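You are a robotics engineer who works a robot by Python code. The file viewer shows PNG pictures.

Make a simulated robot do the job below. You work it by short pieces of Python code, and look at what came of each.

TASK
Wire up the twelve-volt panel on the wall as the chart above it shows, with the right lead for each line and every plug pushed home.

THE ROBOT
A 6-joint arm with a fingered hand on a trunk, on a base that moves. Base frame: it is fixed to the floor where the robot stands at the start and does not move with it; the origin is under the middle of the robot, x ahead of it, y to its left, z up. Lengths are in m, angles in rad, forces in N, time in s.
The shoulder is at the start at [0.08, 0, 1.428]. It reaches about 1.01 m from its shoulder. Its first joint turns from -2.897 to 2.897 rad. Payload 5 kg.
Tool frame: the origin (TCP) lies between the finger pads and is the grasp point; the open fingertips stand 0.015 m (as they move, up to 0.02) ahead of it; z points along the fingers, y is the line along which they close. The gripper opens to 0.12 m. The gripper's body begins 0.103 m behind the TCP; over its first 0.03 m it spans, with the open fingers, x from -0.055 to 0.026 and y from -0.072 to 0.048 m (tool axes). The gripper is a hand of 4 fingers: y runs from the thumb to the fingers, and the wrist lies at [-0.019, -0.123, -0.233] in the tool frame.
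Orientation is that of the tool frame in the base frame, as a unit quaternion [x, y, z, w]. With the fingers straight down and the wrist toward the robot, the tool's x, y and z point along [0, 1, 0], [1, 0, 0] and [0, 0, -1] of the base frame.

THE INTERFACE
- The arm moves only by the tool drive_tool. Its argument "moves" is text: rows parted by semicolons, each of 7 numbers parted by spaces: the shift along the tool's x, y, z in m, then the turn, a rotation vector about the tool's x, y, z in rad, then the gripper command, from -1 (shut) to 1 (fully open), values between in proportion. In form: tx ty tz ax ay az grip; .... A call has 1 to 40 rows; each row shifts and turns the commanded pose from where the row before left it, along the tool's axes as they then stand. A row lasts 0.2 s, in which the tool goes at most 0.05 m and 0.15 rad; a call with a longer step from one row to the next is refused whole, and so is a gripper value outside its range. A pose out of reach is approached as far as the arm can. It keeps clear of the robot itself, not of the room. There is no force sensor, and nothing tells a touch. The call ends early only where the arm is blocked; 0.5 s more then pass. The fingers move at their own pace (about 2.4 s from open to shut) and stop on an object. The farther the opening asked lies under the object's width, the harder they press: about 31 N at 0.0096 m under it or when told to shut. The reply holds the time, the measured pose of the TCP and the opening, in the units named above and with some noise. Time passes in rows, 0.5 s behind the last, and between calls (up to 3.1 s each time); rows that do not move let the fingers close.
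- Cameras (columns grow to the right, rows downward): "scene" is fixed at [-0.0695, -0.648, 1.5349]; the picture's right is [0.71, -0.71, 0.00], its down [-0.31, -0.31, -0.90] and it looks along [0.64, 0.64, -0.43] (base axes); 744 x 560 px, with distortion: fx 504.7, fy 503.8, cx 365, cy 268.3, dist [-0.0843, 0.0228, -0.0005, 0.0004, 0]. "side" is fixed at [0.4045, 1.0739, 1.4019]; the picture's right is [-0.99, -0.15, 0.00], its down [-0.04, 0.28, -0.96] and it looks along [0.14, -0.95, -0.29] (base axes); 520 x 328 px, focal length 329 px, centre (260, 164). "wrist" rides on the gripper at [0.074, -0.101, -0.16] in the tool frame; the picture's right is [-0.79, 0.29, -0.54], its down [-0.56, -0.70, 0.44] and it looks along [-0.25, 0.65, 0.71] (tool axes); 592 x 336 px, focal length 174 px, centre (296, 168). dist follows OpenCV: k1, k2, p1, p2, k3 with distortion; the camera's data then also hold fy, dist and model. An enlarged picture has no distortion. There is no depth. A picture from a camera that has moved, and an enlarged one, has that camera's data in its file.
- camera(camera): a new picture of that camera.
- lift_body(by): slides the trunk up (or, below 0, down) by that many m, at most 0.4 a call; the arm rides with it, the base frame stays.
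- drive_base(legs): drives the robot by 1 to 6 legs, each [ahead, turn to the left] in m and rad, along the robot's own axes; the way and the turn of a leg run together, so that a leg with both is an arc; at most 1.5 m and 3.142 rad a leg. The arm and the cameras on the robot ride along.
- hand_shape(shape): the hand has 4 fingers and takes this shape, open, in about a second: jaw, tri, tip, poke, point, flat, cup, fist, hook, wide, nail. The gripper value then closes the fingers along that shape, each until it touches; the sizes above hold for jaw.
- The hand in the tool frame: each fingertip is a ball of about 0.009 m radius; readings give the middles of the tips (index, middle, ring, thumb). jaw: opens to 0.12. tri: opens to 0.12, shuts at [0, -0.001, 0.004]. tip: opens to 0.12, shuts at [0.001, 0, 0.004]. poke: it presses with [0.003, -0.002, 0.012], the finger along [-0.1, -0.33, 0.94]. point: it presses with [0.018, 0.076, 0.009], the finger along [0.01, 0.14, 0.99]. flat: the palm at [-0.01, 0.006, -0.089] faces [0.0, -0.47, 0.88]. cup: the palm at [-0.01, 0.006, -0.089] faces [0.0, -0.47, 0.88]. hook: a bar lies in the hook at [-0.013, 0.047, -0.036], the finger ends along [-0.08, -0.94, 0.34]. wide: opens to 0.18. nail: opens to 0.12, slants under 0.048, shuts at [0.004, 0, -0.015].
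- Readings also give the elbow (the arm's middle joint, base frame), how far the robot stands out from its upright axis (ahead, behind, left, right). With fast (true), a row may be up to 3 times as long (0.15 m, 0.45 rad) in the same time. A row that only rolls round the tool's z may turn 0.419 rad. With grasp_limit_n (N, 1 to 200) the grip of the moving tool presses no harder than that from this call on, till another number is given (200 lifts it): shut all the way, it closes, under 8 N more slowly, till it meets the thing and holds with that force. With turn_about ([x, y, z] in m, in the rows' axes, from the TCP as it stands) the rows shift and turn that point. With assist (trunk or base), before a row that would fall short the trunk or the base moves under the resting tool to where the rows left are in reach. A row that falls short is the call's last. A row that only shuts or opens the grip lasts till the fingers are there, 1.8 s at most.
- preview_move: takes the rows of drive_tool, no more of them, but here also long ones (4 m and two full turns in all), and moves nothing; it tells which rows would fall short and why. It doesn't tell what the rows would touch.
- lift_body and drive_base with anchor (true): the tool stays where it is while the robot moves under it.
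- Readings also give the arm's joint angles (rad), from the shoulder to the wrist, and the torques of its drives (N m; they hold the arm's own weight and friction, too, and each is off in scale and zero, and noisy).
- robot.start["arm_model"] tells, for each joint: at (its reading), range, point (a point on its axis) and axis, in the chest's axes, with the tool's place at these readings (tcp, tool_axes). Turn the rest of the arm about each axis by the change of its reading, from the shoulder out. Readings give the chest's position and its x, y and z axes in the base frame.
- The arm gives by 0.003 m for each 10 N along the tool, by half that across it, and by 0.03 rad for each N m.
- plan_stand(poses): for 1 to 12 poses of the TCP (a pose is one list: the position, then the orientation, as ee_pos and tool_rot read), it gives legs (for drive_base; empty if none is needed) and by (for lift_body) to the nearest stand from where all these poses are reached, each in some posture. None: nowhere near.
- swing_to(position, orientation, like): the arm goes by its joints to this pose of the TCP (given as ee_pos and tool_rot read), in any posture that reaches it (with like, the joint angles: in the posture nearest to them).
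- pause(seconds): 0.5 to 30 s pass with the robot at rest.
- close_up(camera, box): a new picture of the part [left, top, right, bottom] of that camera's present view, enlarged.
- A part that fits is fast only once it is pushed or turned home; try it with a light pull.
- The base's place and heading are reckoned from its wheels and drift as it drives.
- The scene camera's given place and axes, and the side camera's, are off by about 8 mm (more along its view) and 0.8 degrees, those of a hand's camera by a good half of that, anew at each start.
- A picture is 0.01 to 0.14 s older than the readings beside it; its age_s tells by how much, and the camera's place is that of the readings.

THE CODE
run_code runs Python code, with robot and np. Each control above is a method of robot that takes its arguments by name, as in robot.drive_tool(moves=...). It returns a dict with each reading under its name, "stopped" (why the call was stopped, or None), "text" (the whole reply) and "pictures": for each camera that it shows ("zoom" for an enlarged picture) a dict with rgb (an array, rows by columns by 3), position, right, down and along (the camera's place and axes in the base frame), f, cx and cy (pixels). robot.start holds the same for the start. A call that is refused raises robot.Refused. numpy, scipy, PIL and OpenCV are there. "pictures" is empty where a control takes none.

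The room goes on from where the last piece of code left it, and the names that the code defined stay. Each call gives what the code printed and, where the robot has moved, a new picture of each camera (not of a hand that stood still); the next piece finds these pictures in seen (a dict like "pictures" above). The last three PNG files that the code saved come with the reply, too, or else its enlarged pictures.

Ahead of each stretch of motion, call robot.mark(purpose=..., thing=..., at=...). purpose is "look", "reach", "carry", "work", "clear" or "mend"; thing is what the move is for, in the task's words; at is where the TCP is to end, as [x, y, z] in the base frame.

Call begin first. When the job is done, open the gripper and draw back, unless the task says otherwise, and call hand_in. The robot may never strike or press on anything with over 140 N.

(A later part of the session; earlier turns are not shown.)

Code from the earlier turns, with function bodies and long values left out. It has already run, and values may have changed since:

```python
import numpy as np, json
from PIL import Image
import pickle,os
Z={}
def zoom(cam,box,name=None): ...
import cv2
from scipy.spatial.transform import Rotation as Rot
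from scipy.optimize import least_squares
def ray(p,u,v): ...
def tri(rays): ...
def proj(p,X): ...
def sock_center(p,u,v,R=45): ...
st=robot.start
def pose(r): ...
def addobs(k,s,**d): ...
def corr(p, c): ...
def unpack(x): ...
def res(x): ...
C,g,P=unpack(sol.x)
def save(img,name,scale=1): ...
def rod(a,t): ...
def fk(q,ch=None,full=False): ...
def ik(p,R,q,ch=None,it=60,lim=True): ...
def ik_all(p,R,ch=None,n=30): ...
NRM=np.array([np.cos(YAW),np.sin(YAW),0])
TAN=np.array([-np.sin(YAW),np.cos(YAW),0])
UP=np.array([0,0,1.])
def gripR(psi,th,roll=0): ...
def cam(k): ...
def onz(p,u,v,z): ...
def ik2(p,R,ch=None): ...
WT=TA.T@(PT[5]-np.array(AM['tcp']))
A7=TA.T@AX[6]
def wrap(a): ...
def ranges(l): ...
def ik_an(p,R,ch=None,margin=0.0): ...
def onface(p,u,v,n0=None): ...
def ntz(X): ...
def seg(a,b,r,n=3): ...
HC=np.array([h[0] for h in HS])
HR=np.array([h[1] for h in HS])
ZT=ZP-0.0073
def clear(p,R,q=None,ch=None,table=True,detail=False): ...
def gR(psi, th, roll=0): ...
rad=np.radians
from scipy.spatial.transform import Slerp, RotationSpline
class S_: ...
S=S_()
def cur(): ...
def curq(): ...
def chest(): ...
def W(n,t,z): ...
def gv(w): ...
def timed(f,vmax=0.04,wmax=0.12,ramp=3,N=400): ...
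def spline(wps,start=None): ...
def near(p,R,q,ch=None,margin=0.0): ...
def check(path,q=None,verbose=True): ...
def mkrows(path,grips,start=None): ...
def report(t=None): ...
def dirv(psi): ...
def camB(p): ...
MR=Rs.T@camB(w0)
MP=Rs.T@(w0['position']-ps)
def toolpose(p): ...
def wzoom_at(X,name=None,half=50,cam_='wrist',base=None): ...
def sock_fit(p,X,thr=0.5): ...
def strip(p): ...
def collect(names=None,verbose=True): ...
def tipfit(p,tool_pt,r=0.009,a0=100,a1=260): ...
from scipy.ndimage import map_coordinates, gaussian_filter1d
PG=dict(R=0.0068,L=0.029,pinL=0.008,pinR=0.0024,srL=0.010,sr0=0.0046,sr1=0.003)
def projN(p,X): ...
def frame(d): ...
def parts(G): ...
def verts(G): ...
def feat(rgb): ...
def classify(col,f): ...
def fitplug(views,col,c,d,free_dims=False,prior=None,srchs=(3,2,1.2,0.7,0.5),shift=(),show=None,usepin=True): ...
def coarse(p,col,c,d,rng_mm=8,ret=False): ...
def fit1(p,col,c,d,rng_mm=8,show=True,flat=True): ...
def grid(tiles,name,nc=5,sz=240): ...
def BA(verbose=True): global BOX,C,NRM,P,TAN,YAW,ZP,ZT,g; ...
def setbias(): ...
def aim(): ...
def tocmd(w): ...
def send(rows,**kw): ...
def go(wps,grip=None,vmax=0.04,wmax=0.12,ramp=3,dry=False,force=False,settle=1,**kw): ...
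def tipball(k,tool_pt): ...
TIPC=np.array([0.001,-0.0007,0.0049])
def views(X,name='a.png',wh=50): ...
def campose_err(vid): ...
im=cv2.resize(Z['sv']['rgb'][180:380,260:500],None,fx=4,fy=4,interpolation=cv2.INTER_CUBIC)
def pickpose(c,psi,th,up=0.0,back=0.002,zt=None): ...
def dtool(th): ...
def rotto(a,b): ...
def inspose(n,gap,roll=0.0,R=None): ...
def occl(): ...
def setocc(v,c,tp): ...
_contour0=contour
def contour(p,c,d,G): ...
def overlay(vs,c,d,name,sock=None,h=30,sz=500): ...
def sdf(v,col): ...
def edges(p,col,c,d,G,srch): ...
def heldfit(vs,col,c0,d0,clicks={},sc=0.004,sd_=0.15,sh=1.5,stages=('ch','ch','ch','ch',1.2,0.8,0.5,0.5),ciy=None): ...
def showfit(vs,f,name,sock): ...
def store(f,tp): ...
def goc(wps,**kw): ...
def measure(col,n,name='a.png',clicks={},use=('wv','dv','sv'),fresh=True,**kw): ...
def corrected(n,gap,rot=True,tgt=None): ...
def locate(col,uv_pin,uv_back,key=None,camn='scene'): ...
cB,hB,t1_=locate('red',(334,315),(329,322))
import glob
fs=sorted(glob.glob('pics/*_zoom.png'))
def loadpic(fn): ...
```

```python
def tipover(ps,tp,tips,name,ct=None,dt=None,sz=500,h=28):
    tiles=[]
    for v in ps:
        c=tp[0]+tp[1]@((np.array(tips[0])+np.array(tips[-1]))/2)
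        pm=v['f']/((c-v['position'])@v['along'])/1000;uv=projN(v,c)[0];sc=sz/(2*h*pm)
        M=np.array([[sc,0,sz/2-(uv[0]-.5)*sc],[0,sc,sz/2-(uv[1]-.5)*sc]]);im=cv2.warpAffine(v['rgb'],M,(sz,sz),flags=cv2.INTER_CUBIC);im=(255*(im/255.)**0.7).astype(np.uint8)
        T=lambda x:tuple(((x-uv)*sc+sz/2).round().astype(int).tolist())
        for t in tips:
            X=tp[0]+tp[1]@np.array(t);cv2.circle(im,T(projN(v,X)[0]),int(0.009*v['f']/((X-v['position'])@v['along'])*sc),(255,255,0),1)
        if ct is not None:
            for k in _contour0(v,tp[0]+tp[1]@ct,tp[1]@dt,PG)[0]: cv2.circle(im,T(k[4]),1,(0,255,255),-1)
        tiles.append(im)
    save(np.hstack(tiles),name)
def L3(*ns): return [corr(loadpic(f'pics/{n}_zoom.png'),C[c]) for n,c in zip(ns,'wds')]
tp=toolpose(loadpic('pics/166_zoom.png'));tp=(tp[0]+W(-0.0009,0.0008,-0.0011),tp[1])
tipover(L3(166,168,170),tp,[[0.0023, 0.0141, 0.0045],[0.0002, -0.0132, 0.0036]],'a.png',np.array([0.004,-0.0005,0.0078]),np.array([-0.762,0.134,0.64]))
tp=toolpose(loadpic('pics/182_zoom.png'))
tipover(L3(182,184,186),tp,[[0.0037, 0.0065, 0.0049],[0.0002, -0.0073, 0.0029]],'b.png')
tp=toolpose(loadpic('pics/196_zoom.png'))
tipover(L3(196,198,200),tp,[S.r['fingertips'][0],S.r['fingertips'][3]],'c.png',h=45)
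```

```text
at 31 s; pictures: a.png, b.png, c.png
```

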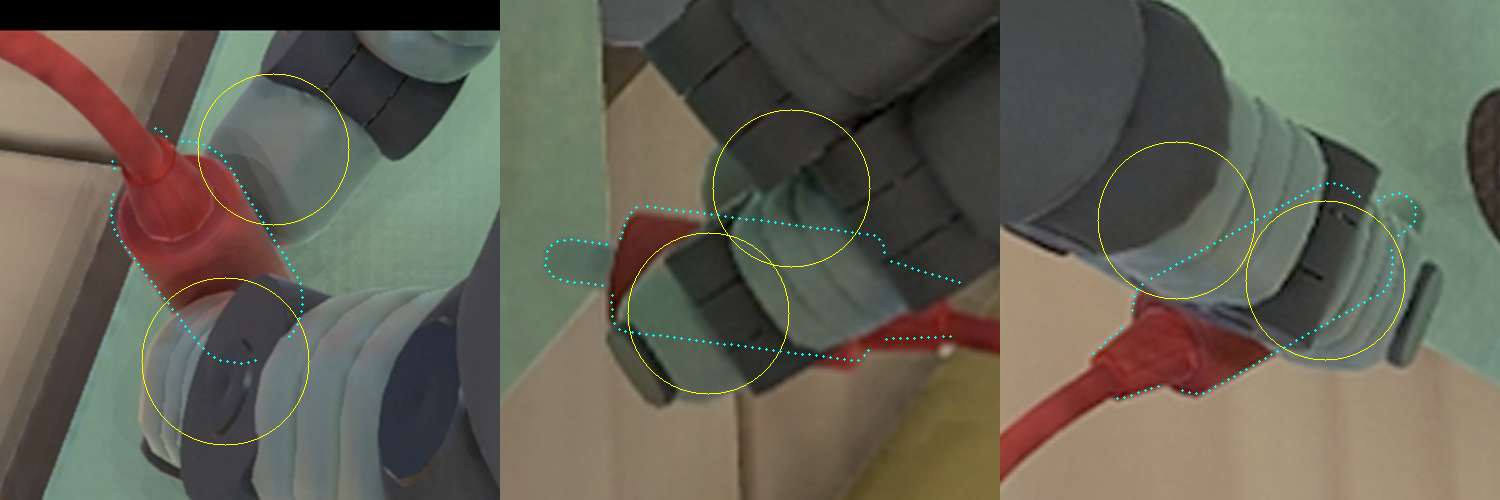

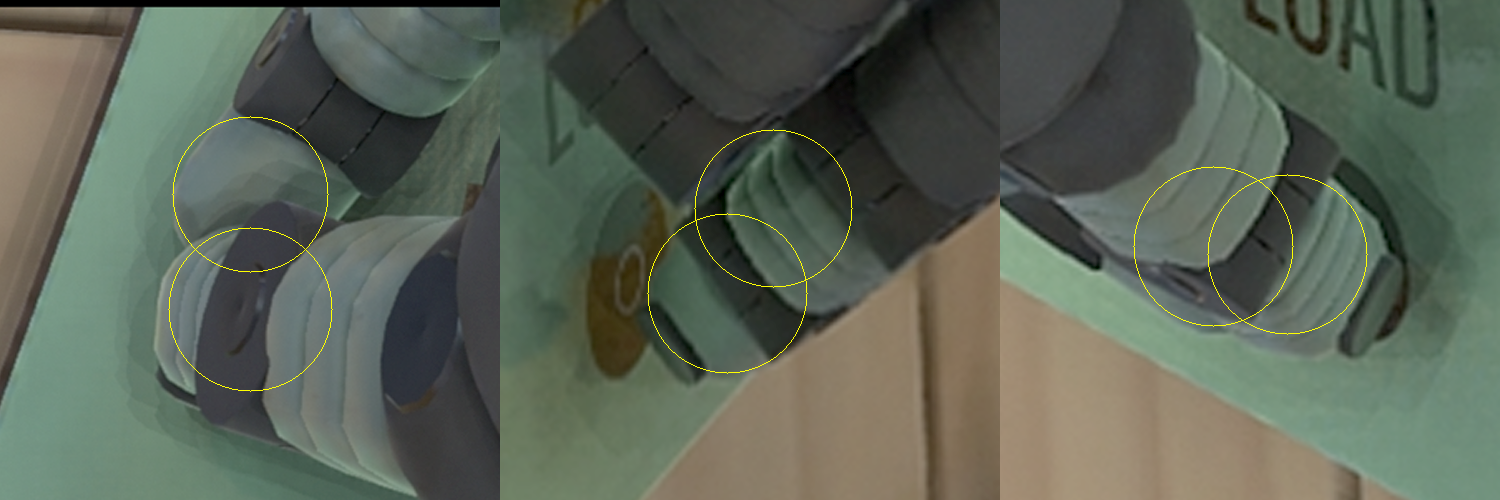

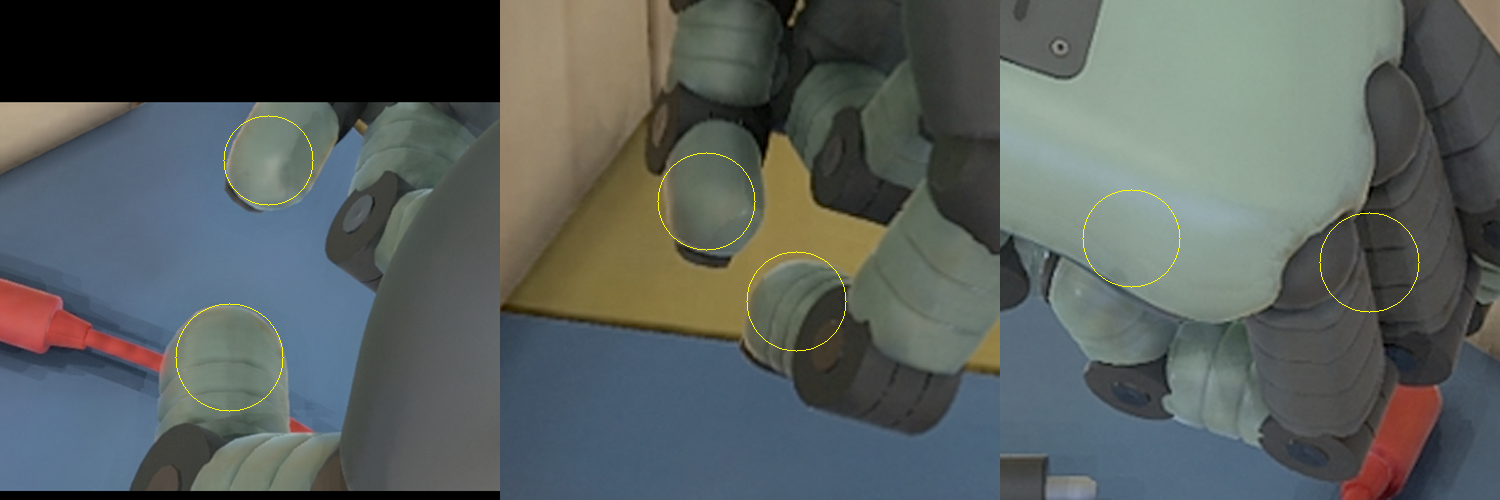

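```python
ps=L3(196,198,200)
def tile2tool(v,x,y,xplane,h=45,sz=500):
    c=tp[0]+tp[1]@((np.array(S.r['fingertips'][0])+np.array(S.r['fingertips'][3]))/2)
    pm=v['f']/((c-v['position'])@v['along'])/1000;uv=projN(v,c)[0];sc=sz/(2*h*pm)
    o,d=ray(v,*(uv+(np.array([x,y])-sz/2)/sc));o=tp[1].T@(o-tp[0]);d=tp[1].T@d;return o+d*(xplane-o[0])/d[0]
print('idxDIP',tile2tool(ps[1],160,128,0.014),'idxPIP',tile2tool(ps[1],172,0,0.015),'thIP',tile2tool(ps[1],324,352,0.014),tile2tool(ps[0],178,468,0.014),'midDIP',tile2tool(ps[0],358,215,-0.004),tile2tool(ps[1],333,160,-0.004))
print('ringDIP',tile2tool(ps[2],130,397,-0.044),'ringPIP',tile2tool(ps[2],305,453,-0.045))
b=collect(['charge','load','feed','f2'])
wzoom_at(cB,'wl',base=b);wzoom_at(cB,'dl',half=43,cam_='side')
f=fitplug([cam('wl'),cam('dl'),cam('sl') if False else cam('dl')],'red',cB,dirv(hB),srchs=(2,1.2,.8,.5),show='a.png');print(ntz(f['c']),ntz(cB),f['d'],f['n'])
```

```text
idxDIP [ 0.014   0.0326 -0.0199] idxPIP [ 0.015   0.05   -0.0377] thIP [ 0.014  -0.0576 -0.0249] [ 0.014  -0.0483 -0.033 ] midDIP [-0.004   0.0042 -0.0351] [-0.004   0.0016 -0.0354]
ringDIP [-0.044  -0.0062 -0.0441] ringPIP [-0.045   0.0231 -0.0312]
view 8 [('charge', [-0.7, -1.2]), ('load', [-0.6, -1.2]), ('feed', [-0.3, -1.5]), ('f2', [-0.1, -1.6])]
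[0.7029 0.3077 0.8256] [0.7026 0.3094 0.8264] [0.8229 0.568  0.0169] [102, 124, 124]
at 31 s; pictures: a.png
```

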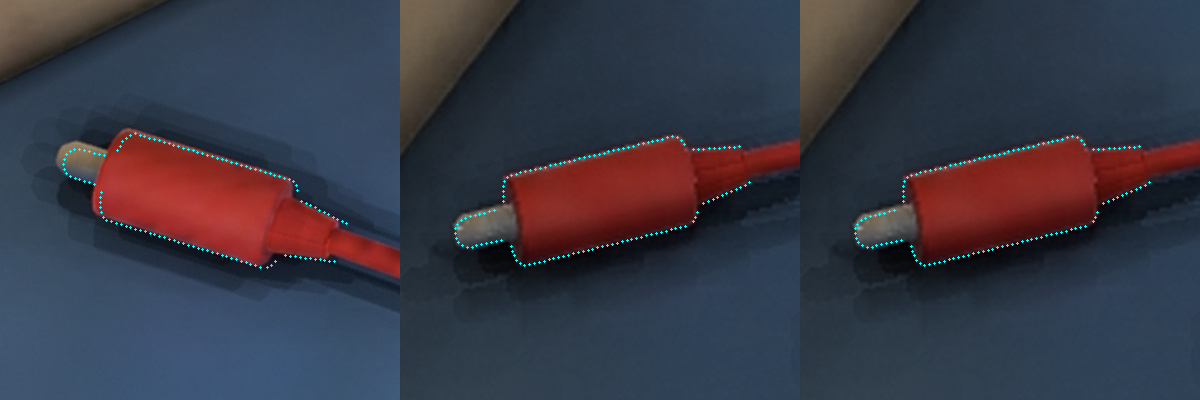

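```python
def handmodel(shape):
    global HC,HR,TIPC
    H=[(WT,.06),(WT+.07*A7,.042),(WT+.095*A7,.04),(np.array([0.079,-0.114,-0.174]),.024),(np.array([0.05,-0.09,-0.16]),.012)]
    for x in (0.008,-0.014,-0.038): H+=seg([x,-0.035,-0.135],[x,0.032,-0.095],.018,4)
    if shape=='tip':
        H+=seg([0,-0.04,-0.11],[0,-0.035,-0.06],.02)+seg([0,-0.035,-0.055],[0,-0.022,-0.02],.012)+seg([0.008,0.036,-0.088],[0.003,0.036,-0.04],.012)+seg([0.003,0.036,-0.04],[0.001,0.026,-0.017],.012,2);TIPC=np.array([0.001,-0.0003,0.0043])
    else:
        H+=seg([0,-0.04,-0.11],[0,-0.05,-0.07],.02)+seg([0,-0.05,-0.065],[0.002,-0.046,-0.03],.0125)+seg([0.008,0.036,-0.088],[0.005,0.052,-0.04],.011)+seg([0.005,0.052,-0.04],[0.005,0.034,-0.02],.010,2);TIPC=np.array([0.0037,-0.0002,-0.0155])
    H+=seg([-0.036,0.036,-0.09],[-0.037,0.029,-0.038],.0105)+seg([-0.037,0.029,-0.038],[-0.034,-0.004,-0.044],.0105,2)+seg([-0.014,0.035,-0.033],[-0.013,0.003,-0.035],.0105,2)
    HC=np.array([h[0] for h in H]);HR=np.array([h[1] for h in H]);S.shape=shape
handmodel('nail')
def pickpose(c,psi,th,up=0.0,back=0.003,zt=None,ro=2.0):
    R=gR(psi,th,rad(ro) if th<0 else rad(-ro)); X=np.array(c,float)-back*dirv(psi); X[2]=(ZT if zt is None else zt)+0.0095+up
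    return X-R@TIPC,R
S.th=rad(25);cB=(cB+f['c'])/2
pg,Rg=pickpose(cB,hB,S.th,up=0.001)
print(clear(pg,Rg,detail=True),clear(pg,Rg,table=False,detail=True),[(pg+Rg@np.array(t))[2]-ZT for t in S.r['fingertips']])
print('bias',ntz(cur()[0]-S.cmd[0]))
S.bias=(W(0.0003,0,-0.0008),np.eye(3))
go([(pg+W(-0.004,-0.002,0.018),Rg),(pg,Rg)],vmax=0.02,ramp=3,settle=1);print(S.r['joint torques'],S.r['chest position'])
views(cB,'a.png',wh=50)
```

```text
(np.float64(0.004208483167715557), (np.int64(30), np.int64(6))) (np.float64(0.006737041288839129), (np.int64(25), np.int64(5))) [np.float64(0.009650884701801532), np.float64(0.04002272454038769), np.float64(0.04002278288136363), np.float64(0.01130687921678708)]
bias [ 0.0007 -0.0006 -0.0011]
rows 7 max joint step 0.12 limit margin 0.71 clearance 0.005 (row,sphere,box (3, 8, 2)) q_end [-0.57  0.5   0.    0.96 -0.75 -1.14  1.91]
t=32.9 ntz [0.7024 0.3089 0.8151] open 0.0245 err mm [-0.9  0.8  0.8] rot [ 2. -4.  6.] tips [0.0044, 0.0215, -0.0134] [0.0029, -0.0219, -0.0176]
[0.78, 21.6, 0.61, 8.97, -1.08, 0.57, 0.04] [-0.0003, 0.0001, 1.4273]
at 33 s; pictures: scene, wrist, side, a.png
```

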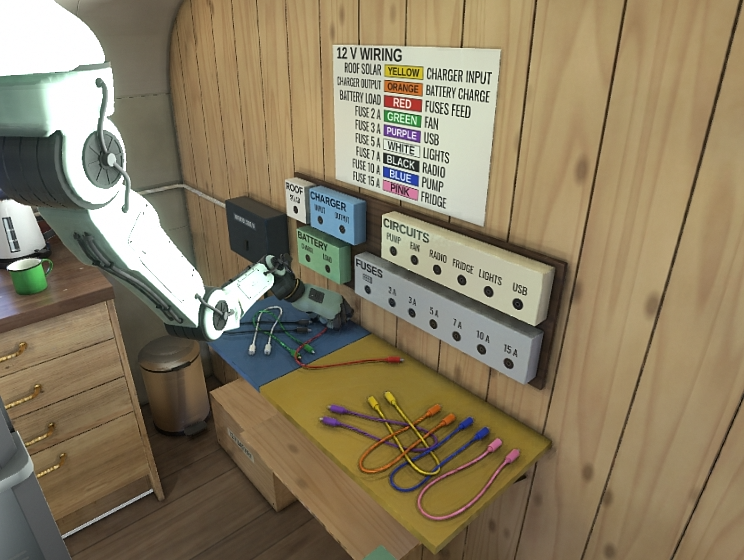

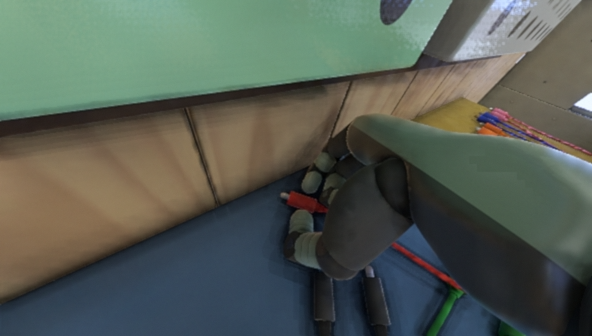

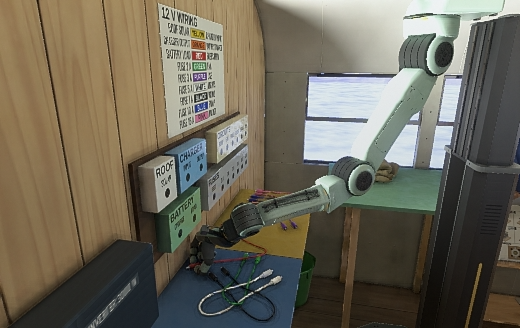

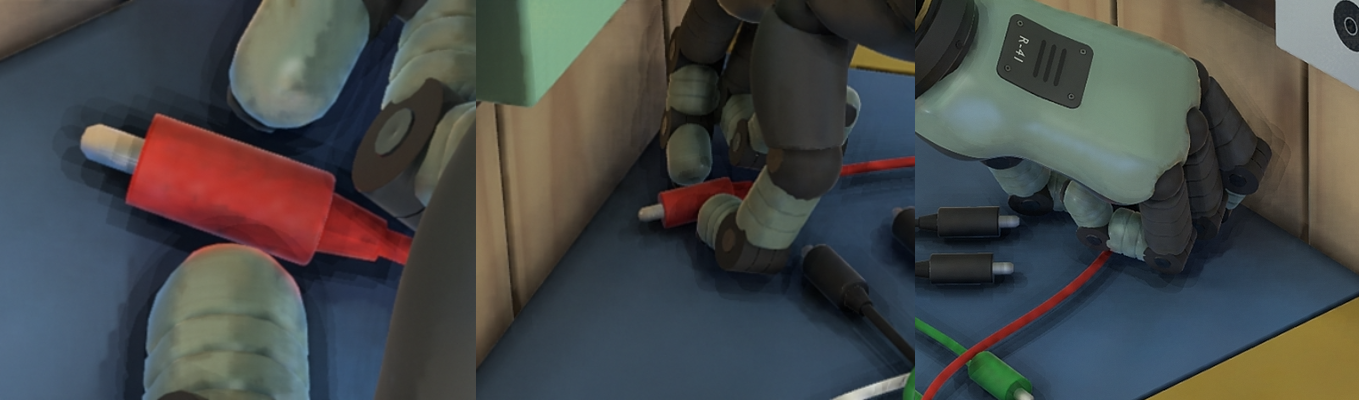

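```python
go([(pg-0.002*UP,Rg)],ramp=1,settle=0);print(S.r['joint torques'],S.r['chest position'])
send(['0 0 0 0 0 0 -1'],grasp_limit_n=6);report();print(S.r['joint torques'])
views(cB,'a.png',wh=50)
```

```text
rows 1 max joint step 0.01 limit margin 0.88 clearance 0.003 (row,sphere,box (0, 30, 6)) q_end [-0.57  0.5   0.    0.95 -0.76 -1.13  1.92]
t=33.4 ntz [0.7021 0.3091 0.8148] open 0.0246 err mm [-1.3  1.1  2.5] rot [ 5. -3.  7.] tips [0.0044, 0.0215, -0.0134] [0.0029, -0.0219, -0.0176]
[1.05, 20.14, 0.93, 8.24, -0.83, 0.58, -0.04] [-0.001, 0.0007, 1.4284]
t=34.9 ntz [0.7021 0.3091 0.8139] open 0.0097 tips [0.0059, 0.0105, -0.0148] [0.0039, -0.0172, -0.0184]
[1.23, 20.45, 1.05, 8.76, -1.21, 0.32, 0.01]
at 35 s; pictures: scene, wrist, side, a.png
```

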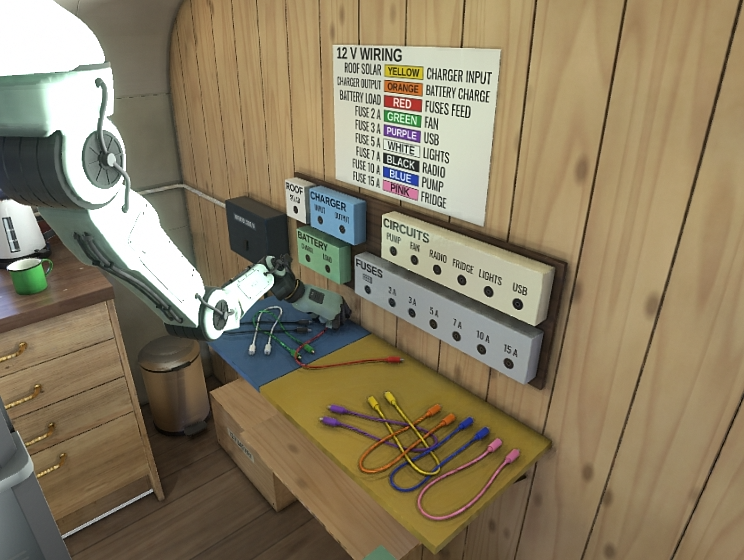

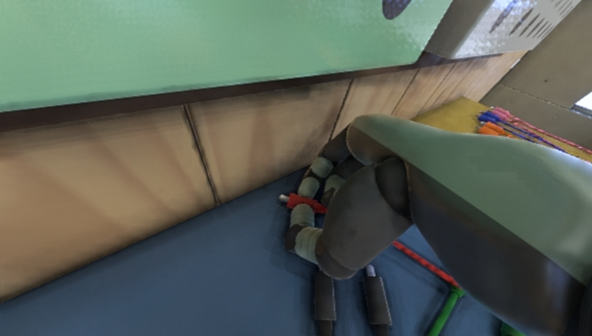

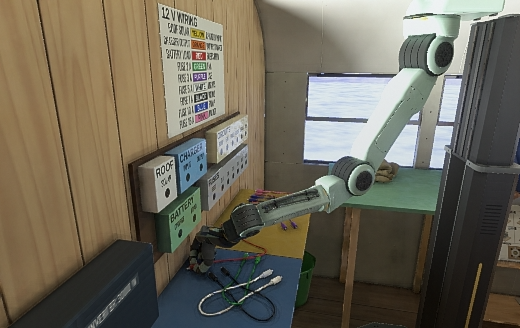

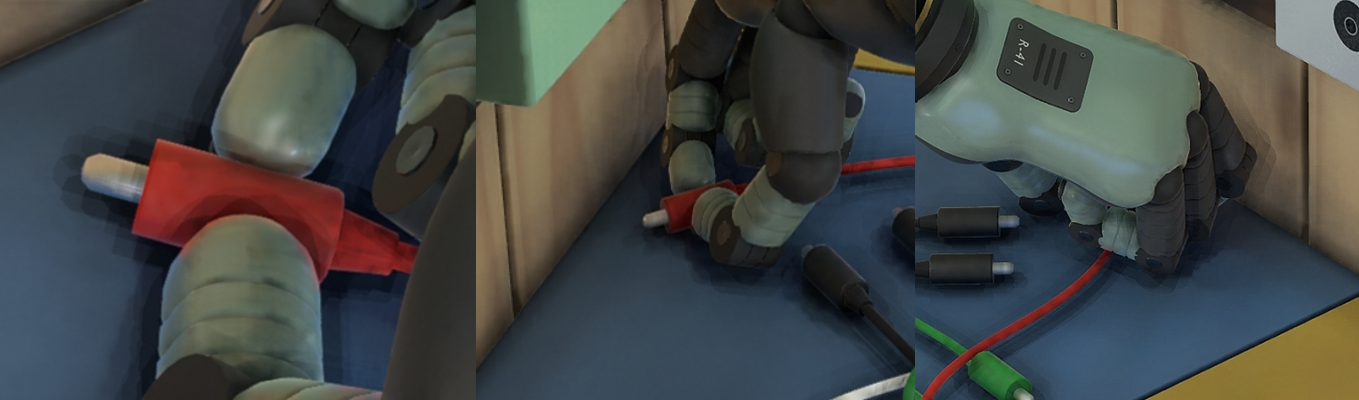

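```python
robot.mark(purpose='carry',thing='red lead, first plug, to BATTERY LOAD',at=(P['load']-0.016*NRM).round(3).tolist())
go([(pg+W(-0.003,0,0.010),Rg),(pg+W(-0.04,-0.015,0.03),Rg)],vmax=0.012,ramp=3,settle=1);print(S.r['joint torques'])
def occl():
    ft=np.array(S.r['fingertips']);i,m,r_,t=ft
    if S.shape=='tip':
        tIP=np.array([0.0,t[1]-0.008,-0.017]);tMP=[0.001,-0.033,-0.055];iD=np.array([0.003,i[1]+0.013,-0.010]);iP=[0.005,0.038,-0.034]
    else:
        tIP=t+[0,-0.023,-0.010];tMP=[0.001,-0.047,-0.066];iD=i+[0,0.014,-0.008];iP=i+[0,0.03,-0.026]
    L=seg(t,tIP,.0105,4)+[(tIP,.0135)]+seg(tIP,tMP,.012,5)+seg(tMP,[0,-0.04,-0.11],.019,4)
    L+=seg(i,iD,.0092,4)+[(iD,.0115)]+seg(iD,iP,.0105,4)+seg(iP,[0.008,0.036,-0.088],.011,5)
    L+=seg([-0.014,0.035,-0.033],[-0.0136,0.003,-0.035],.011,4)+seg([-0.0136,0.003,-0.035],m,.0095,3)+seg([-0.037,0.029,-0.038],[-0.034,-0.004,-0.044],.011,4)+seg([-0.034,-0.004,-0.044],r_,.0095,3)
    return np.array([l[0] for l in L]),np.array([l[1] for l in L])
S.dt=dtool(S.th);S.ct=TIPC+0.003*S.dt+Rg.T@np.array([0,0,-0.003])
f=measure('red',None,use=('wv','dv'))
def depth():
    ft=np.array(S.r['fingertips']);m=(ft[0]+ft[3])/2;e=S.ct-m;dn=np.cross([0,1,0],S.dt)*-np.sign(S.th);dn/=np.linalg.norm(dn)
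    print('plug centre from tips mm: along',round(e@S.dt*1000,1),'side',round(e[1]*1000,1),'below',round(e@dn*1000,1),'tips apart',round(np.linalg.norm(ft[0]-ft[3])*1000,1),'tilt',np.degrees(np.arctan2(S.dt[2],abs(S.dt[0]))).round(1))
depth()
tp=toolpose(Z['wv']);tipover([cam('wv'),cam('dv'),cam('sv')],tp,[S.r['fingertips'][0],S.r['fingertips'][3]],'b.png',S.ct,S.dt)
```

```text
rows 7 max joint step 0.07 limit margin 0.73 clearance 0.007 (row,sphere,box (0, 30, 6)) q_end [-0.59  0.37  0.    1.27 -0.72 -1.28  1.81]
t=37.0 ntz [0.6618 0.2942 0.8447] open 0.0075 err mm [-1.5  1.1  0.4] rot [ 0. -4.  4.] tips [0.0046, 0.0104, -0.0146] [0.0026, -0.0169, -0.0171]
[0.57, 20.96, 0.68, 9.51, -1.36, 0.88, 0.1]
dir [0.759 0.651 0.013] hand err [-1.5 -1.2  0.5] n [70, 52] sd tip [0.62 1.39 1.02] tip-sock mm None
in hand [ 3.0211 -1.4953 -6.5678] [ 0.9106 -0.0527  0.4098]
plug centre from tips mm: along 3.2 side 1.8 below 8.7 tips apart 27.5 tilt 24.2
at 37 s; pictures: scene, wrist, side, a.png, b.png
```

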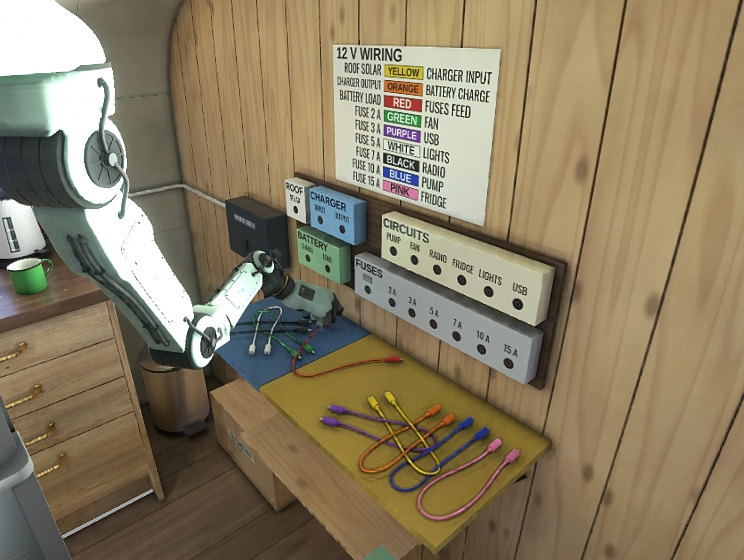

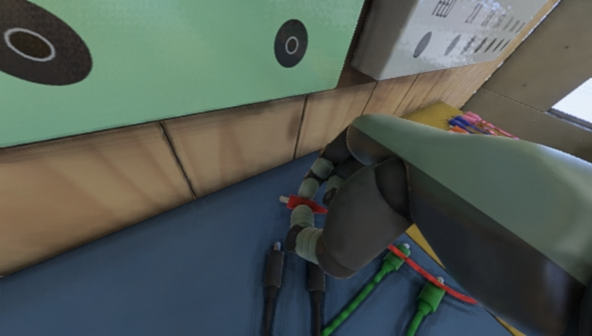

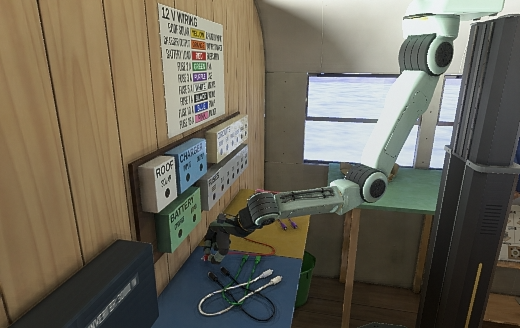

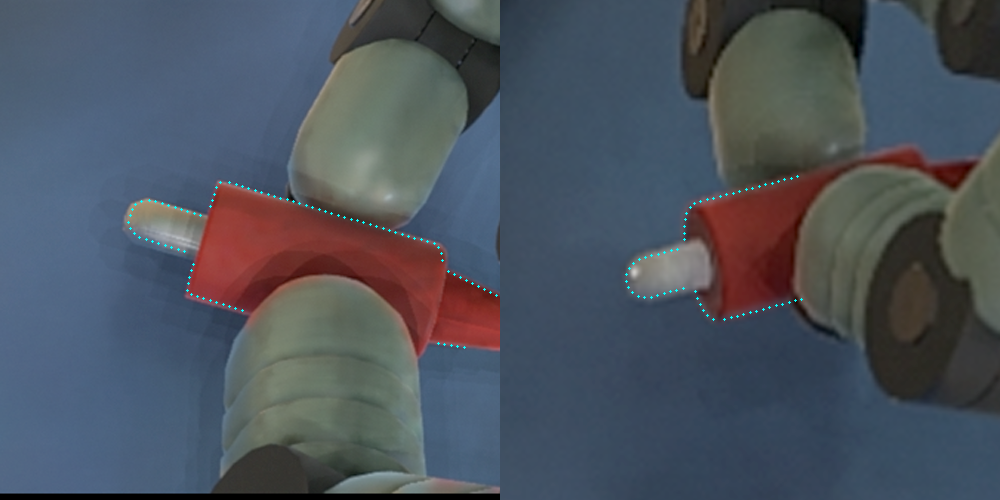

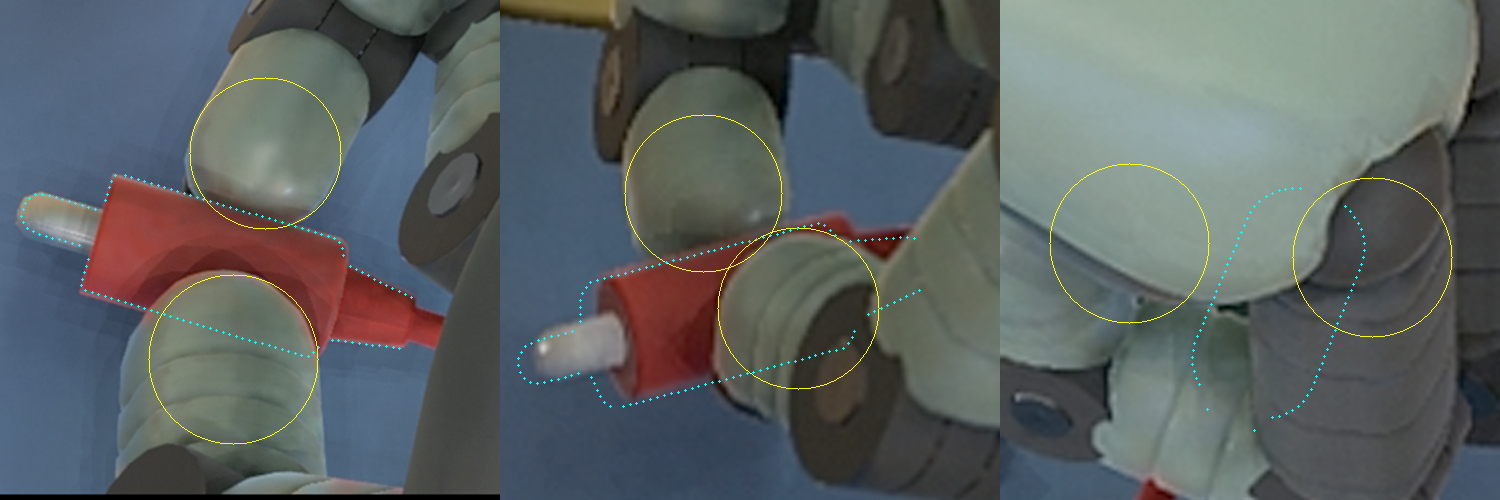

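```python
BOXW=[255,170,355,226]
ims=[zoom('wrist',BOXW)['rgb']]
for F_ in (14,):
    send(['0 0 0 0 0 0 -1'],grasp_limit_n=F_);report();ims.append(zoom('wrist',BOXW)['rgb'])
save(np.hstack(ims),'a.png',1.3)
f=measure('red',None,'b.png',use=('wv','dv'));depth()
```

```text
t=37.7 ntz [0.6618 0.2941 0.8448] open 0.0072 tips [0.0046, 0.0104, -0.0146] [0.0044, -0.0162, -0.0171]
dir [0.751 0.66  0.019] hand err [-1.5 -0.7 -0.1] n [56, 49] sd tip [0.61 1.35 0.99] tip-sock mm None
in hand [ 3.9164 -2.1166 -8.141 ] [ 0.9125 -0.0642  0.4039]
plug centre from tips mm: along 2.5 side 0.8 below 7.3 tips apart 26.7 tilt 23.9
at 38 s; pictures: scene, wrist, side, a.png, b.png
```

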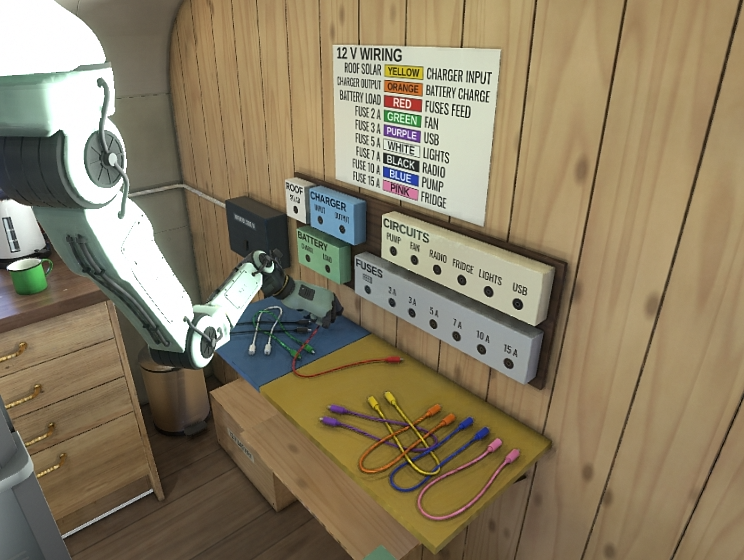

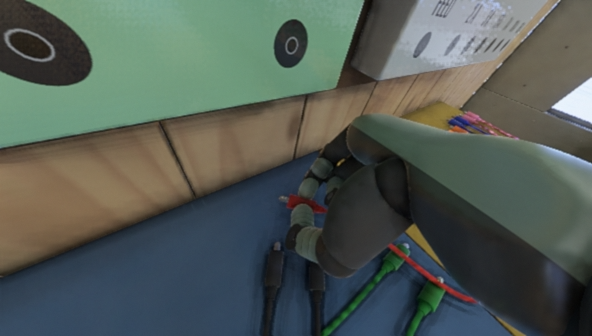

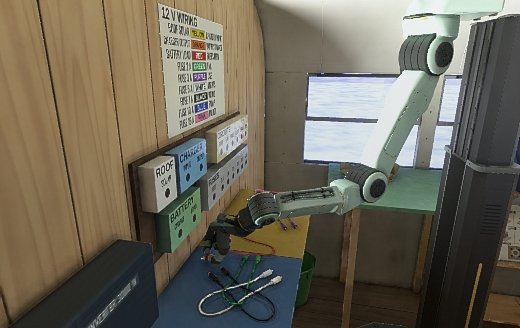

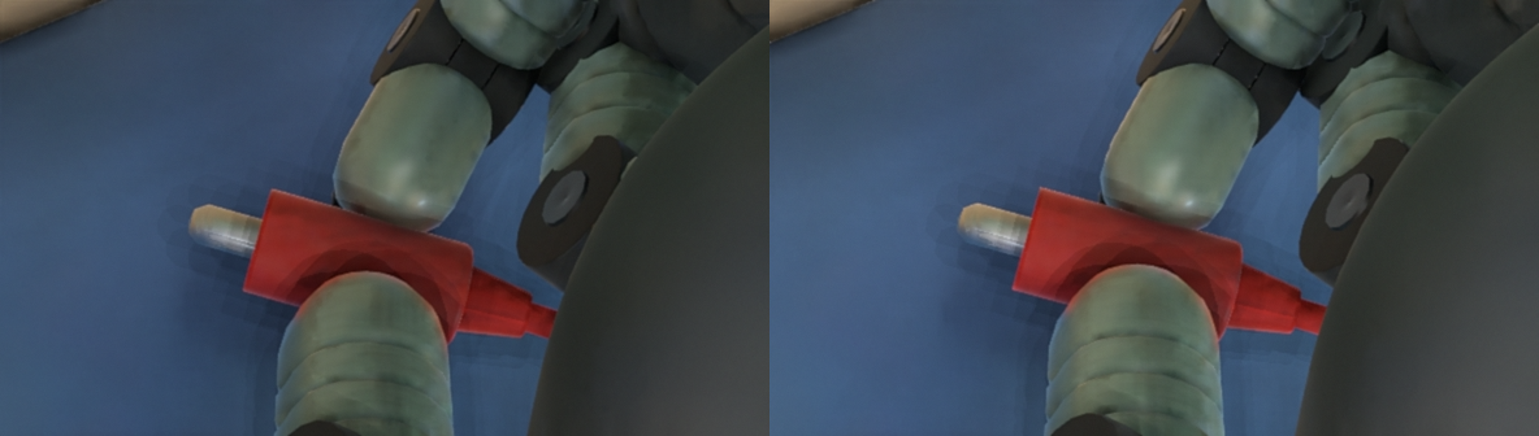

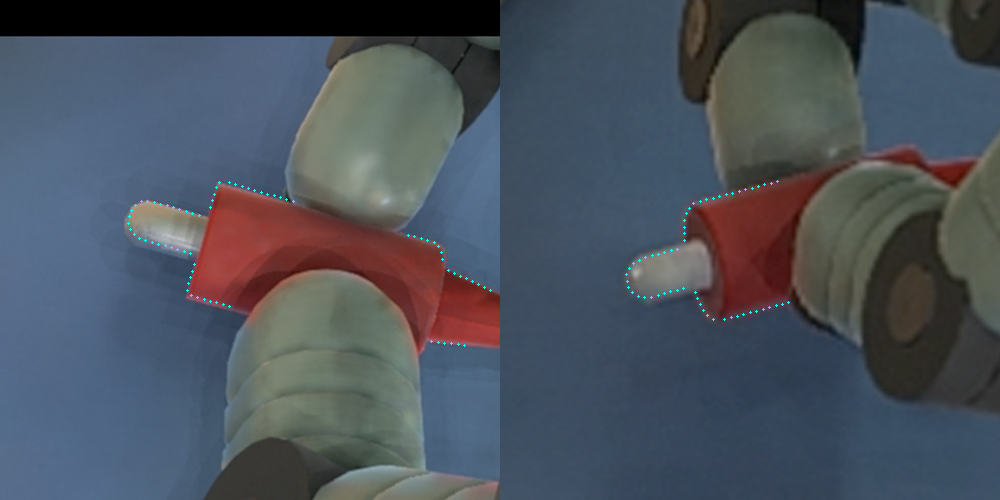

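```python
p,R=cur();cc=p+R@MP
pics=[]
def addhouse(v,tp,name,h=45):
    c=tp[0]+tp[1]@(MP-0.02*MR[:,2]);sz=600
    pm=v['f']/((c-v['position'])@v['along'])/1000;uv=projN(v,c)[0];sc=sz/(2*h*pm)
    M=np.array([[sc,0,sz/2-(uv[0]-.5)*sc],[0,sc,sz/2-(uv[1]-.5)*sc]]);im=cv2.warpAffine(v['rgb'],M,(sz,sz),flags=cv2.INTER_CUBIC);im=(255*(im/255.)**0.7).astype(np.uint8)
    T=lambda x:tuple(((x-uv)*sc+sz/2).round().astype(int).tolist())
    Wt=lambda x:tp[0]+tp[1]@(MP+MR@np.array(x))
    import itertools
    cs=[np.array(x) for x in itertools.product(*HB)]
    for a in cs:
        for b_ in cs:
            if (a!=b_).sum()==1: cv2.line(im,T(projN(v,Wt(a))[0]),T(projN(v,Wt(b_))[0]),(255,255,0),1)
    cv2.circle(im,T(projN(v,Wt([0,0,0]))[0]),3,(255,0,0),-1)
    return im
HB=[(-0.015,0.015),(-0.012,0.012),(-0.03,-0.008)]
wzoom_at(cc,'dcam',half=43,cam_='side');wzoom_at(cc,'scam',half=62,cam_='scene')
save(np.hstack([addhouse(cam('dcam'),(p,R),''),addhouse(cam('scam'),(p,R),''),addhouse(cam('d_tip'),pose(st),'')]),'a.png')
```

```text
at 38 s; pictures: a.png
```

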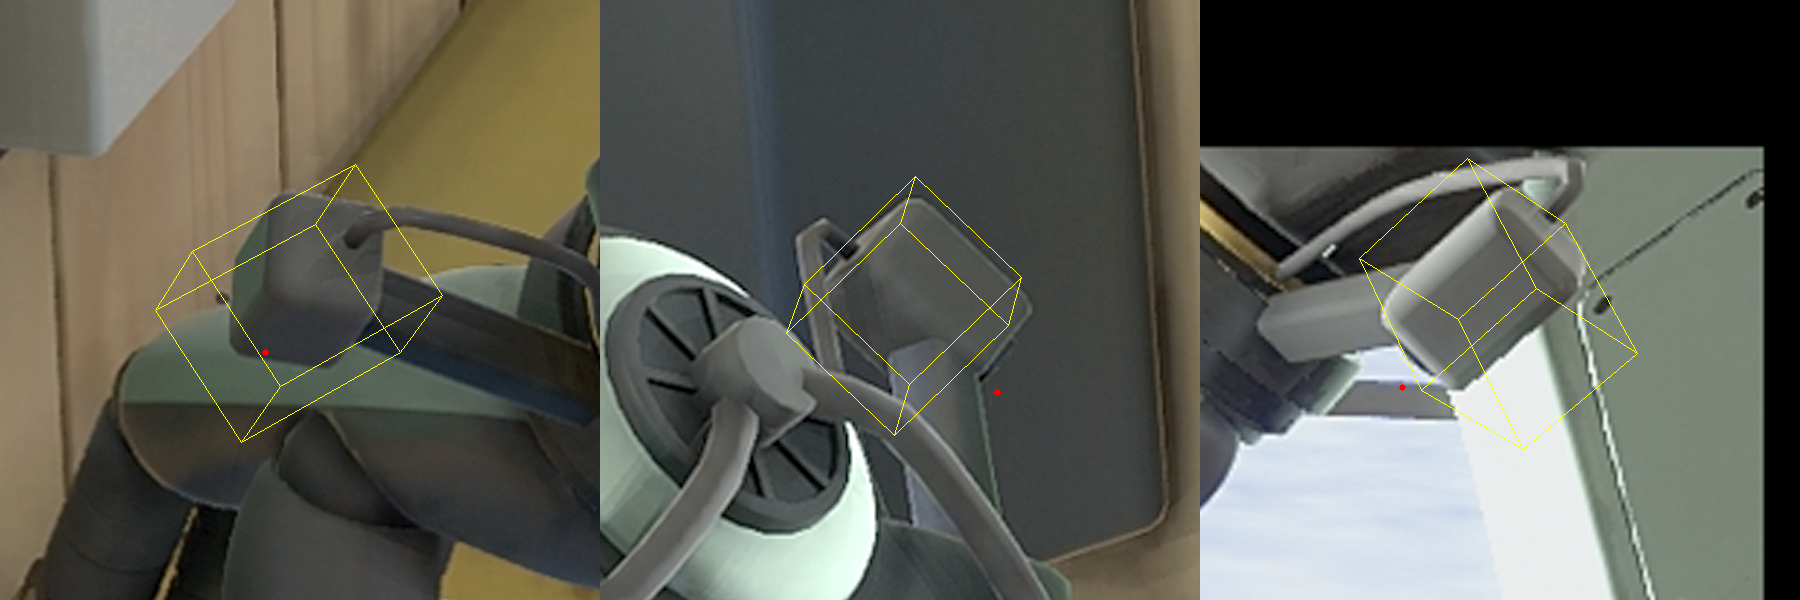

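```python
_hm=handmodel
def handmodel(shape):
    _hm(shape);HC[3]=[0.0773,-0.1125,-0.1714];HR[3]=0.015;HC[4]=[0.05,-0.1,-0.165];HR[4]=0.008
handmodel('nail')
PG.update(pinL=0.0097,pinR=0.0025);TIPL=PG['L']/2+PG['pinL']
for ro in (0,15,30,45):
    pp,RR=inspose('load',-0.0097,rad(ro));print(ro,clear(pp,RR,detail=True),near(pp,RR,curq()))
S.ct=S.ct+S.cmd[1].T@np.array([0,0,0.0015])
t1=inspose('load',0.010,rad(30))
S.bias=(W(0,0.0005,-0.0005),np.eye(3))
go([(W(0.625,0.295,0.92),Slerp([0,1],Rot.from_matrix([Rg,t1[1]]))(0.55).as_matrix()),(t1[0]+W(-0.018,0,-0.004),t1[1]),t1],vmax=0.03,settle=2)
f=measure('red','load');depth()
b=collect()
```

```text
0 (np.float64(-0.009144851009707619), (np.int64(3), np.int64(3))) [-0.6492  0.7834  0.      0.9357 -0.7572 -1.8753  2.3137]
15 (np.float64(-0.009144851009707619), (np.int64(3), np.int64(3))) [-0.5823  0.6822  0.      1.2045 -0.5491 -1.8658  2.2976]
30 (np.float64(-0.007704551211785293), (np.int64(3), np.int64(3))) [-0.5008  0.5983  0.      1.3919 -0.3137 -1.8242  2.3194]
45 (np.float64(-0.009144851009707619), (np.int64(3), np.int64(3))) [-0.4085  0.5202  0.      1.5157 -0.0627 -1.7434  2.3498]
rows 11 max joint step 0.10 limit margin 0.13 clearance 0.011 (row,sphere,box (10, 3, 3)) q_end [-0.52  0.56  0.    1.46 -0.32 -1.86  2.33]
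t=40.5 ntz [0.6588 0.311  0.9738] open 0.0053 err mm [ 0.2 -0.4 -0.4] rot [-2.  5.  4.] tips [0.0043, 0.0105, -0.0136] [0.0044, -0.0162, -0.0171]
dir [1.    0.004 0.019] hand err [ 0.9 -0.8  1.1] n [69, 80, 0] sd tip [0.52 1.21 0.67] tip-sock mm [-9.3 -2.5  0.7]
in hand [ 3.8675 -2.706  -8.0273] [ 0.9204 -0.0752  0.3837]
plug centre from tips mm: along 2.4 side 0.1 below 6.9 tips apart 26.9 tilt 22.6
view 9 []
at 40 s; pictures: scene, wrist, side, a.png
```

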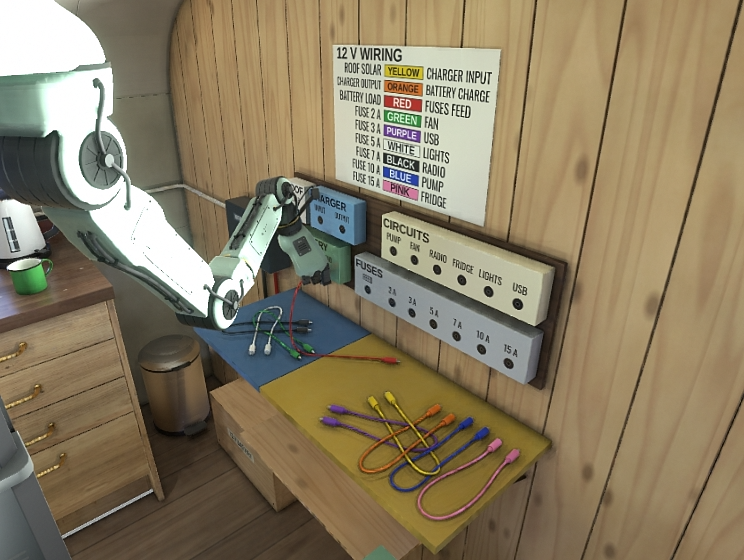

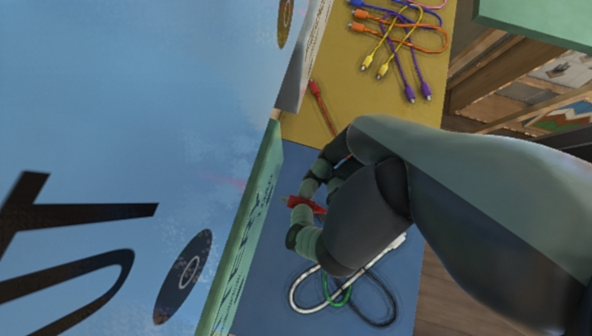

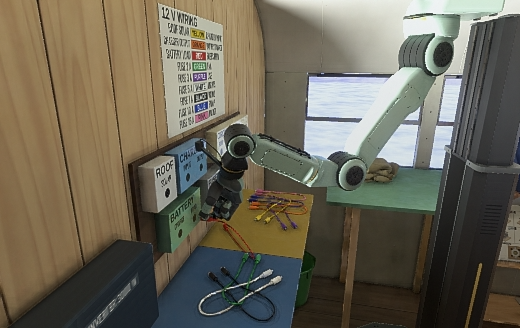

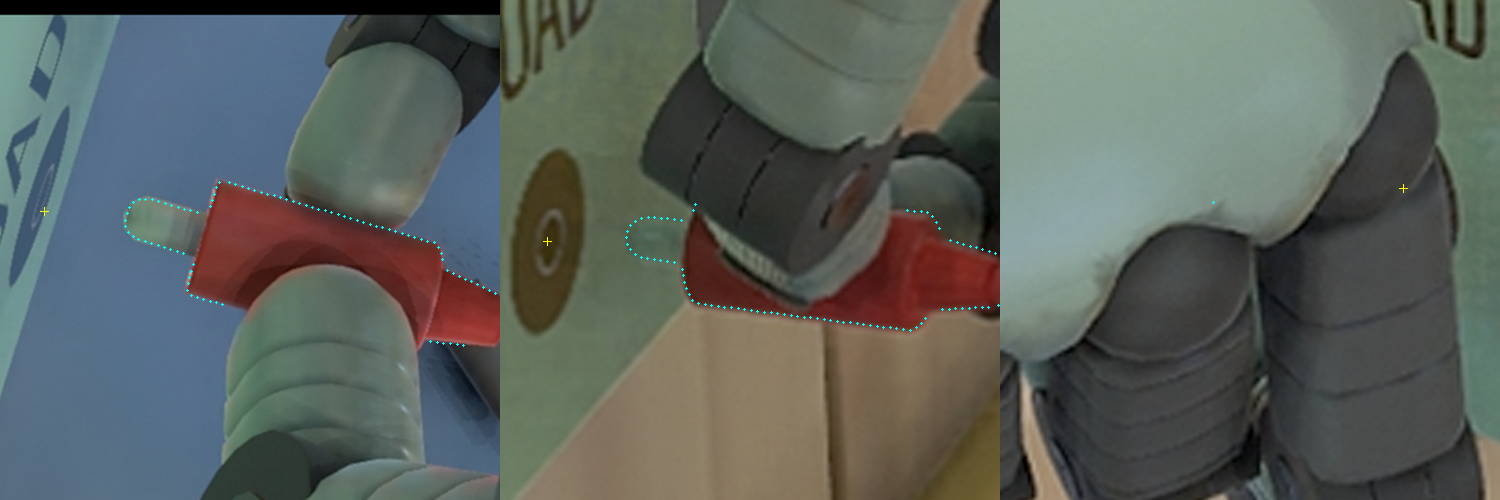

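```python
def sock_wrist(v,n,rng_mm=5):
    """socket centre in a (possibly grazing) wrist view, by matching the disc outline"""
    X=P[n];ang=np.linspace(0,2*np.pi,90,endpoint=False);c0=projN(v,X)[0]
    ring=projN(v,X+S.RS*(np.cos(ang)[:,None]*TAN+np.sin(ang)[:,None]*UP));tg=np.roll(ring,-1,0)-np.roll(ring,1,0);tg/=np.linalg.norm(tg,axis=1)[:,None]
    nr=np.c_[tg[:,1],-tg[:,0]];nr*=np.sign(((ring-c0)*nr).sum(1))[:,None]
    pm=v['f']/((X-v['position'])@v['along'])/1000;H,Wd=v['rgb'].shape[:2]
    keep=(ring.min(1)>0)&(ring[:,0]<Wd)&(ring[:,1]<H)
    if '_occ' in v and len(v['_occ'][1]): keep&=(np.linalg.norm(ring[:,None]-v['_occ'][0][None],axis=2)>v['_occ'][1]).all(1)
    if keep.sum()<40: return None
    ring,nr=ring[keep],nr[keep]
    G=np.log(cv2.GaussianBlur(v['rgb'].astype(np.float32).mean(2),(0,0),0.9)+10)
    sm=lambda x:map_coordinates(G,[x[...,1]-.5,x[...,0]-.5],order=1,mode='nearest')
    c=np.zeros(2)
    for R_,stp in ((rng_mm*pm,1.0),(1.5,0.2)):
        rr=np.arange(-R_,R_+.01,stp);offs=c+np.stack(np.meshgrid(rr,rr),-1).reshape(-1,2)
        sc=np.clip(sm(ring+1.8*nr+offs[:,None])-sm(ring-1.8*nr+offs[:,None]),-0.05,0.6 if stp>0.5 else 2).mean(1);c=offs[sc.argmax()]
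    return c0+c,sc.max(),ring+c
def heldfit(vs,col,c0,d0,clicks={},sc=0.004,sd_=0.15,sh=1.5,stages=('ch','ch','ch','ch',1.2,0.8,0.5,0.5),ciy=None,so=[]):
    VV=verts(PG);st_=np.r_[0,np.cumsum([len(V) for V in VV])];VV=np.vstack(VV);F0=frame(d0)
    SD=[sdf(v,col)[0] for v in vs] if 'ch' in stages else None;x=np.zeros(8)
    def un(x):
        d=d0+F0[:,1]*x[3]*.03+F0[:,2]*x[4]*.03; return c0+x[:3]*1e-3,d/np.linalg.norm(d),x[5:]*1e-3
    for stg in stages:
        c,d,h=un(x);I=[]
        for j,v in enumerate(vs):
            cc=c-h if j==0 else c
            if stg=='ch': e,pm=contour(v,cc,d,PG);e=[k+(k[4],) for k in e if k[0]<2]
            else: e,pm=edges(v,col,cc,d,PG,stg)
            I.append(None if len(e)<5 else (VV[[st_[k[0]]+k[1] for k in e]]*(1-np.array([k[3] for k in e])[:,None])+VV[[st_[k[0]]+k[2] for k in e]]*np.array([k[3] for k in e])[:,None],np.array([k[5] for k in e]),np.array([k[6] for k in e]),pm))
        def ff(x):
            c,d,h=un(x);F=frame(d);out=[]
            for j,(v,i) in enumerate(zip(vs,I)):
                cc=c-h if j==0 else c
                if j in clicks:
                    pm=v['f']/((c-v['position'])@v['along'])/1000
                    out.append((projN(v,cc+(TIPL-PG['pinR'])*d)[0]-clicks[j])/pm/0.2)
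                if i is None: continue
                uv=projN(v,cc+i[0]@F.T)
                if stg=='ch': r_=map_coordinates(SD[j],[uv[:,1]-.5,uv[:,0]-.5],order=1,mode='nearest')/i[3];k=1.5
                else: r_=((uv-i[2])*i[1]).sum(1)/i[3];k=0.4*stg
                out.append(np.sign(r_)*k*np.sqrt(np.log1p((r_/k)**2))/(0.8 if stg=='ch' else 0.35))
            for v,n,uv,sg in so:
                pm=v['f']/((P[n]-v['position'])@v['along'])/1000;out.append((projN(v,P[n]-h)[0]-uv)/pm/sg)
            return np.concatenate(out+[(c-h-c0)/sc,(d-d0)/sd_,x[5:]/sh]+([[(c-h-c0)@ciy/0.0007]] if ciy is not None else []))
        s=least_squares(ff,x,method='lm',diff_step=None);x=s.x
    c,d,h=un(x);cov=np.linalg.inv(s.jac.T@s.jac)
    Jt=np.c_[np.eye(3),F0[:,1]*30*TIPL,F0[:,2]*30*TIPL,np.zeros((3,3))];Bm=np.array([NRM,TAN,UP])
    return dict(c=c,d=d,h=h,n=[0 if i is None else len(i[0]) for i in I],sdtip=np.sqrt(np.diag(Bm@Jt@cov@Jt.T@Bm.T)))
def measure(col,n,name='a.png',clicks={},use=('wv','dv','sv'),fresh=True,sock=True,**kw):
    if fresh:
        X=cur()[0]+cur()[1]@(S.ct+0.012*S.dt)
        wzoom_at(X,'wv');wzoom_at(X,'dv',half=43,cam_='side');wzoom_at(X,'sv',half=62,cam_='scene')
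    tp=toolpose(Z['wv']);c0=tp[0]+tp[1]@S.ct;d0=tp[1]@S.dt
    vs=[setocc(cam(k),c0,tp) for k in use];so=[]
    if n and sock:
        o=sock_wrist(vs[0],n)
        if o and o[1]>0.12: so=[(vs[0],n,o[0],0.15)]
        print('socket in wrist view',None if o is None else ((o[0]-projN(vs[0],P[n])[0]).round(1),round(float(o[1]),2)))
    f=heldfit(vs,col,c0,d0,clicks=clicks,ciy=tp[1][:,1],so=so,**kw);showfit(vs,f,name,n);store(f,tp);S.vs=vs;depth()
    return f
f=measure('red','load',fresh=False)
```

```text
socket in wrist view (array([ 1.5, -5.5]), 0.41)
dir [1.    0.002 0.017] hand err [-0.1  1.   1. ] n [66, 81, 0] sd tip [0.12 0.18 0.16] tip-sock mm [-10.2  -0.8   1.6]
plug centre from tips mm: along 2.5 side -0.4 below 6.0 tips apart 26.9 tilt 22.7
at 40 s; pictures: a.png
```

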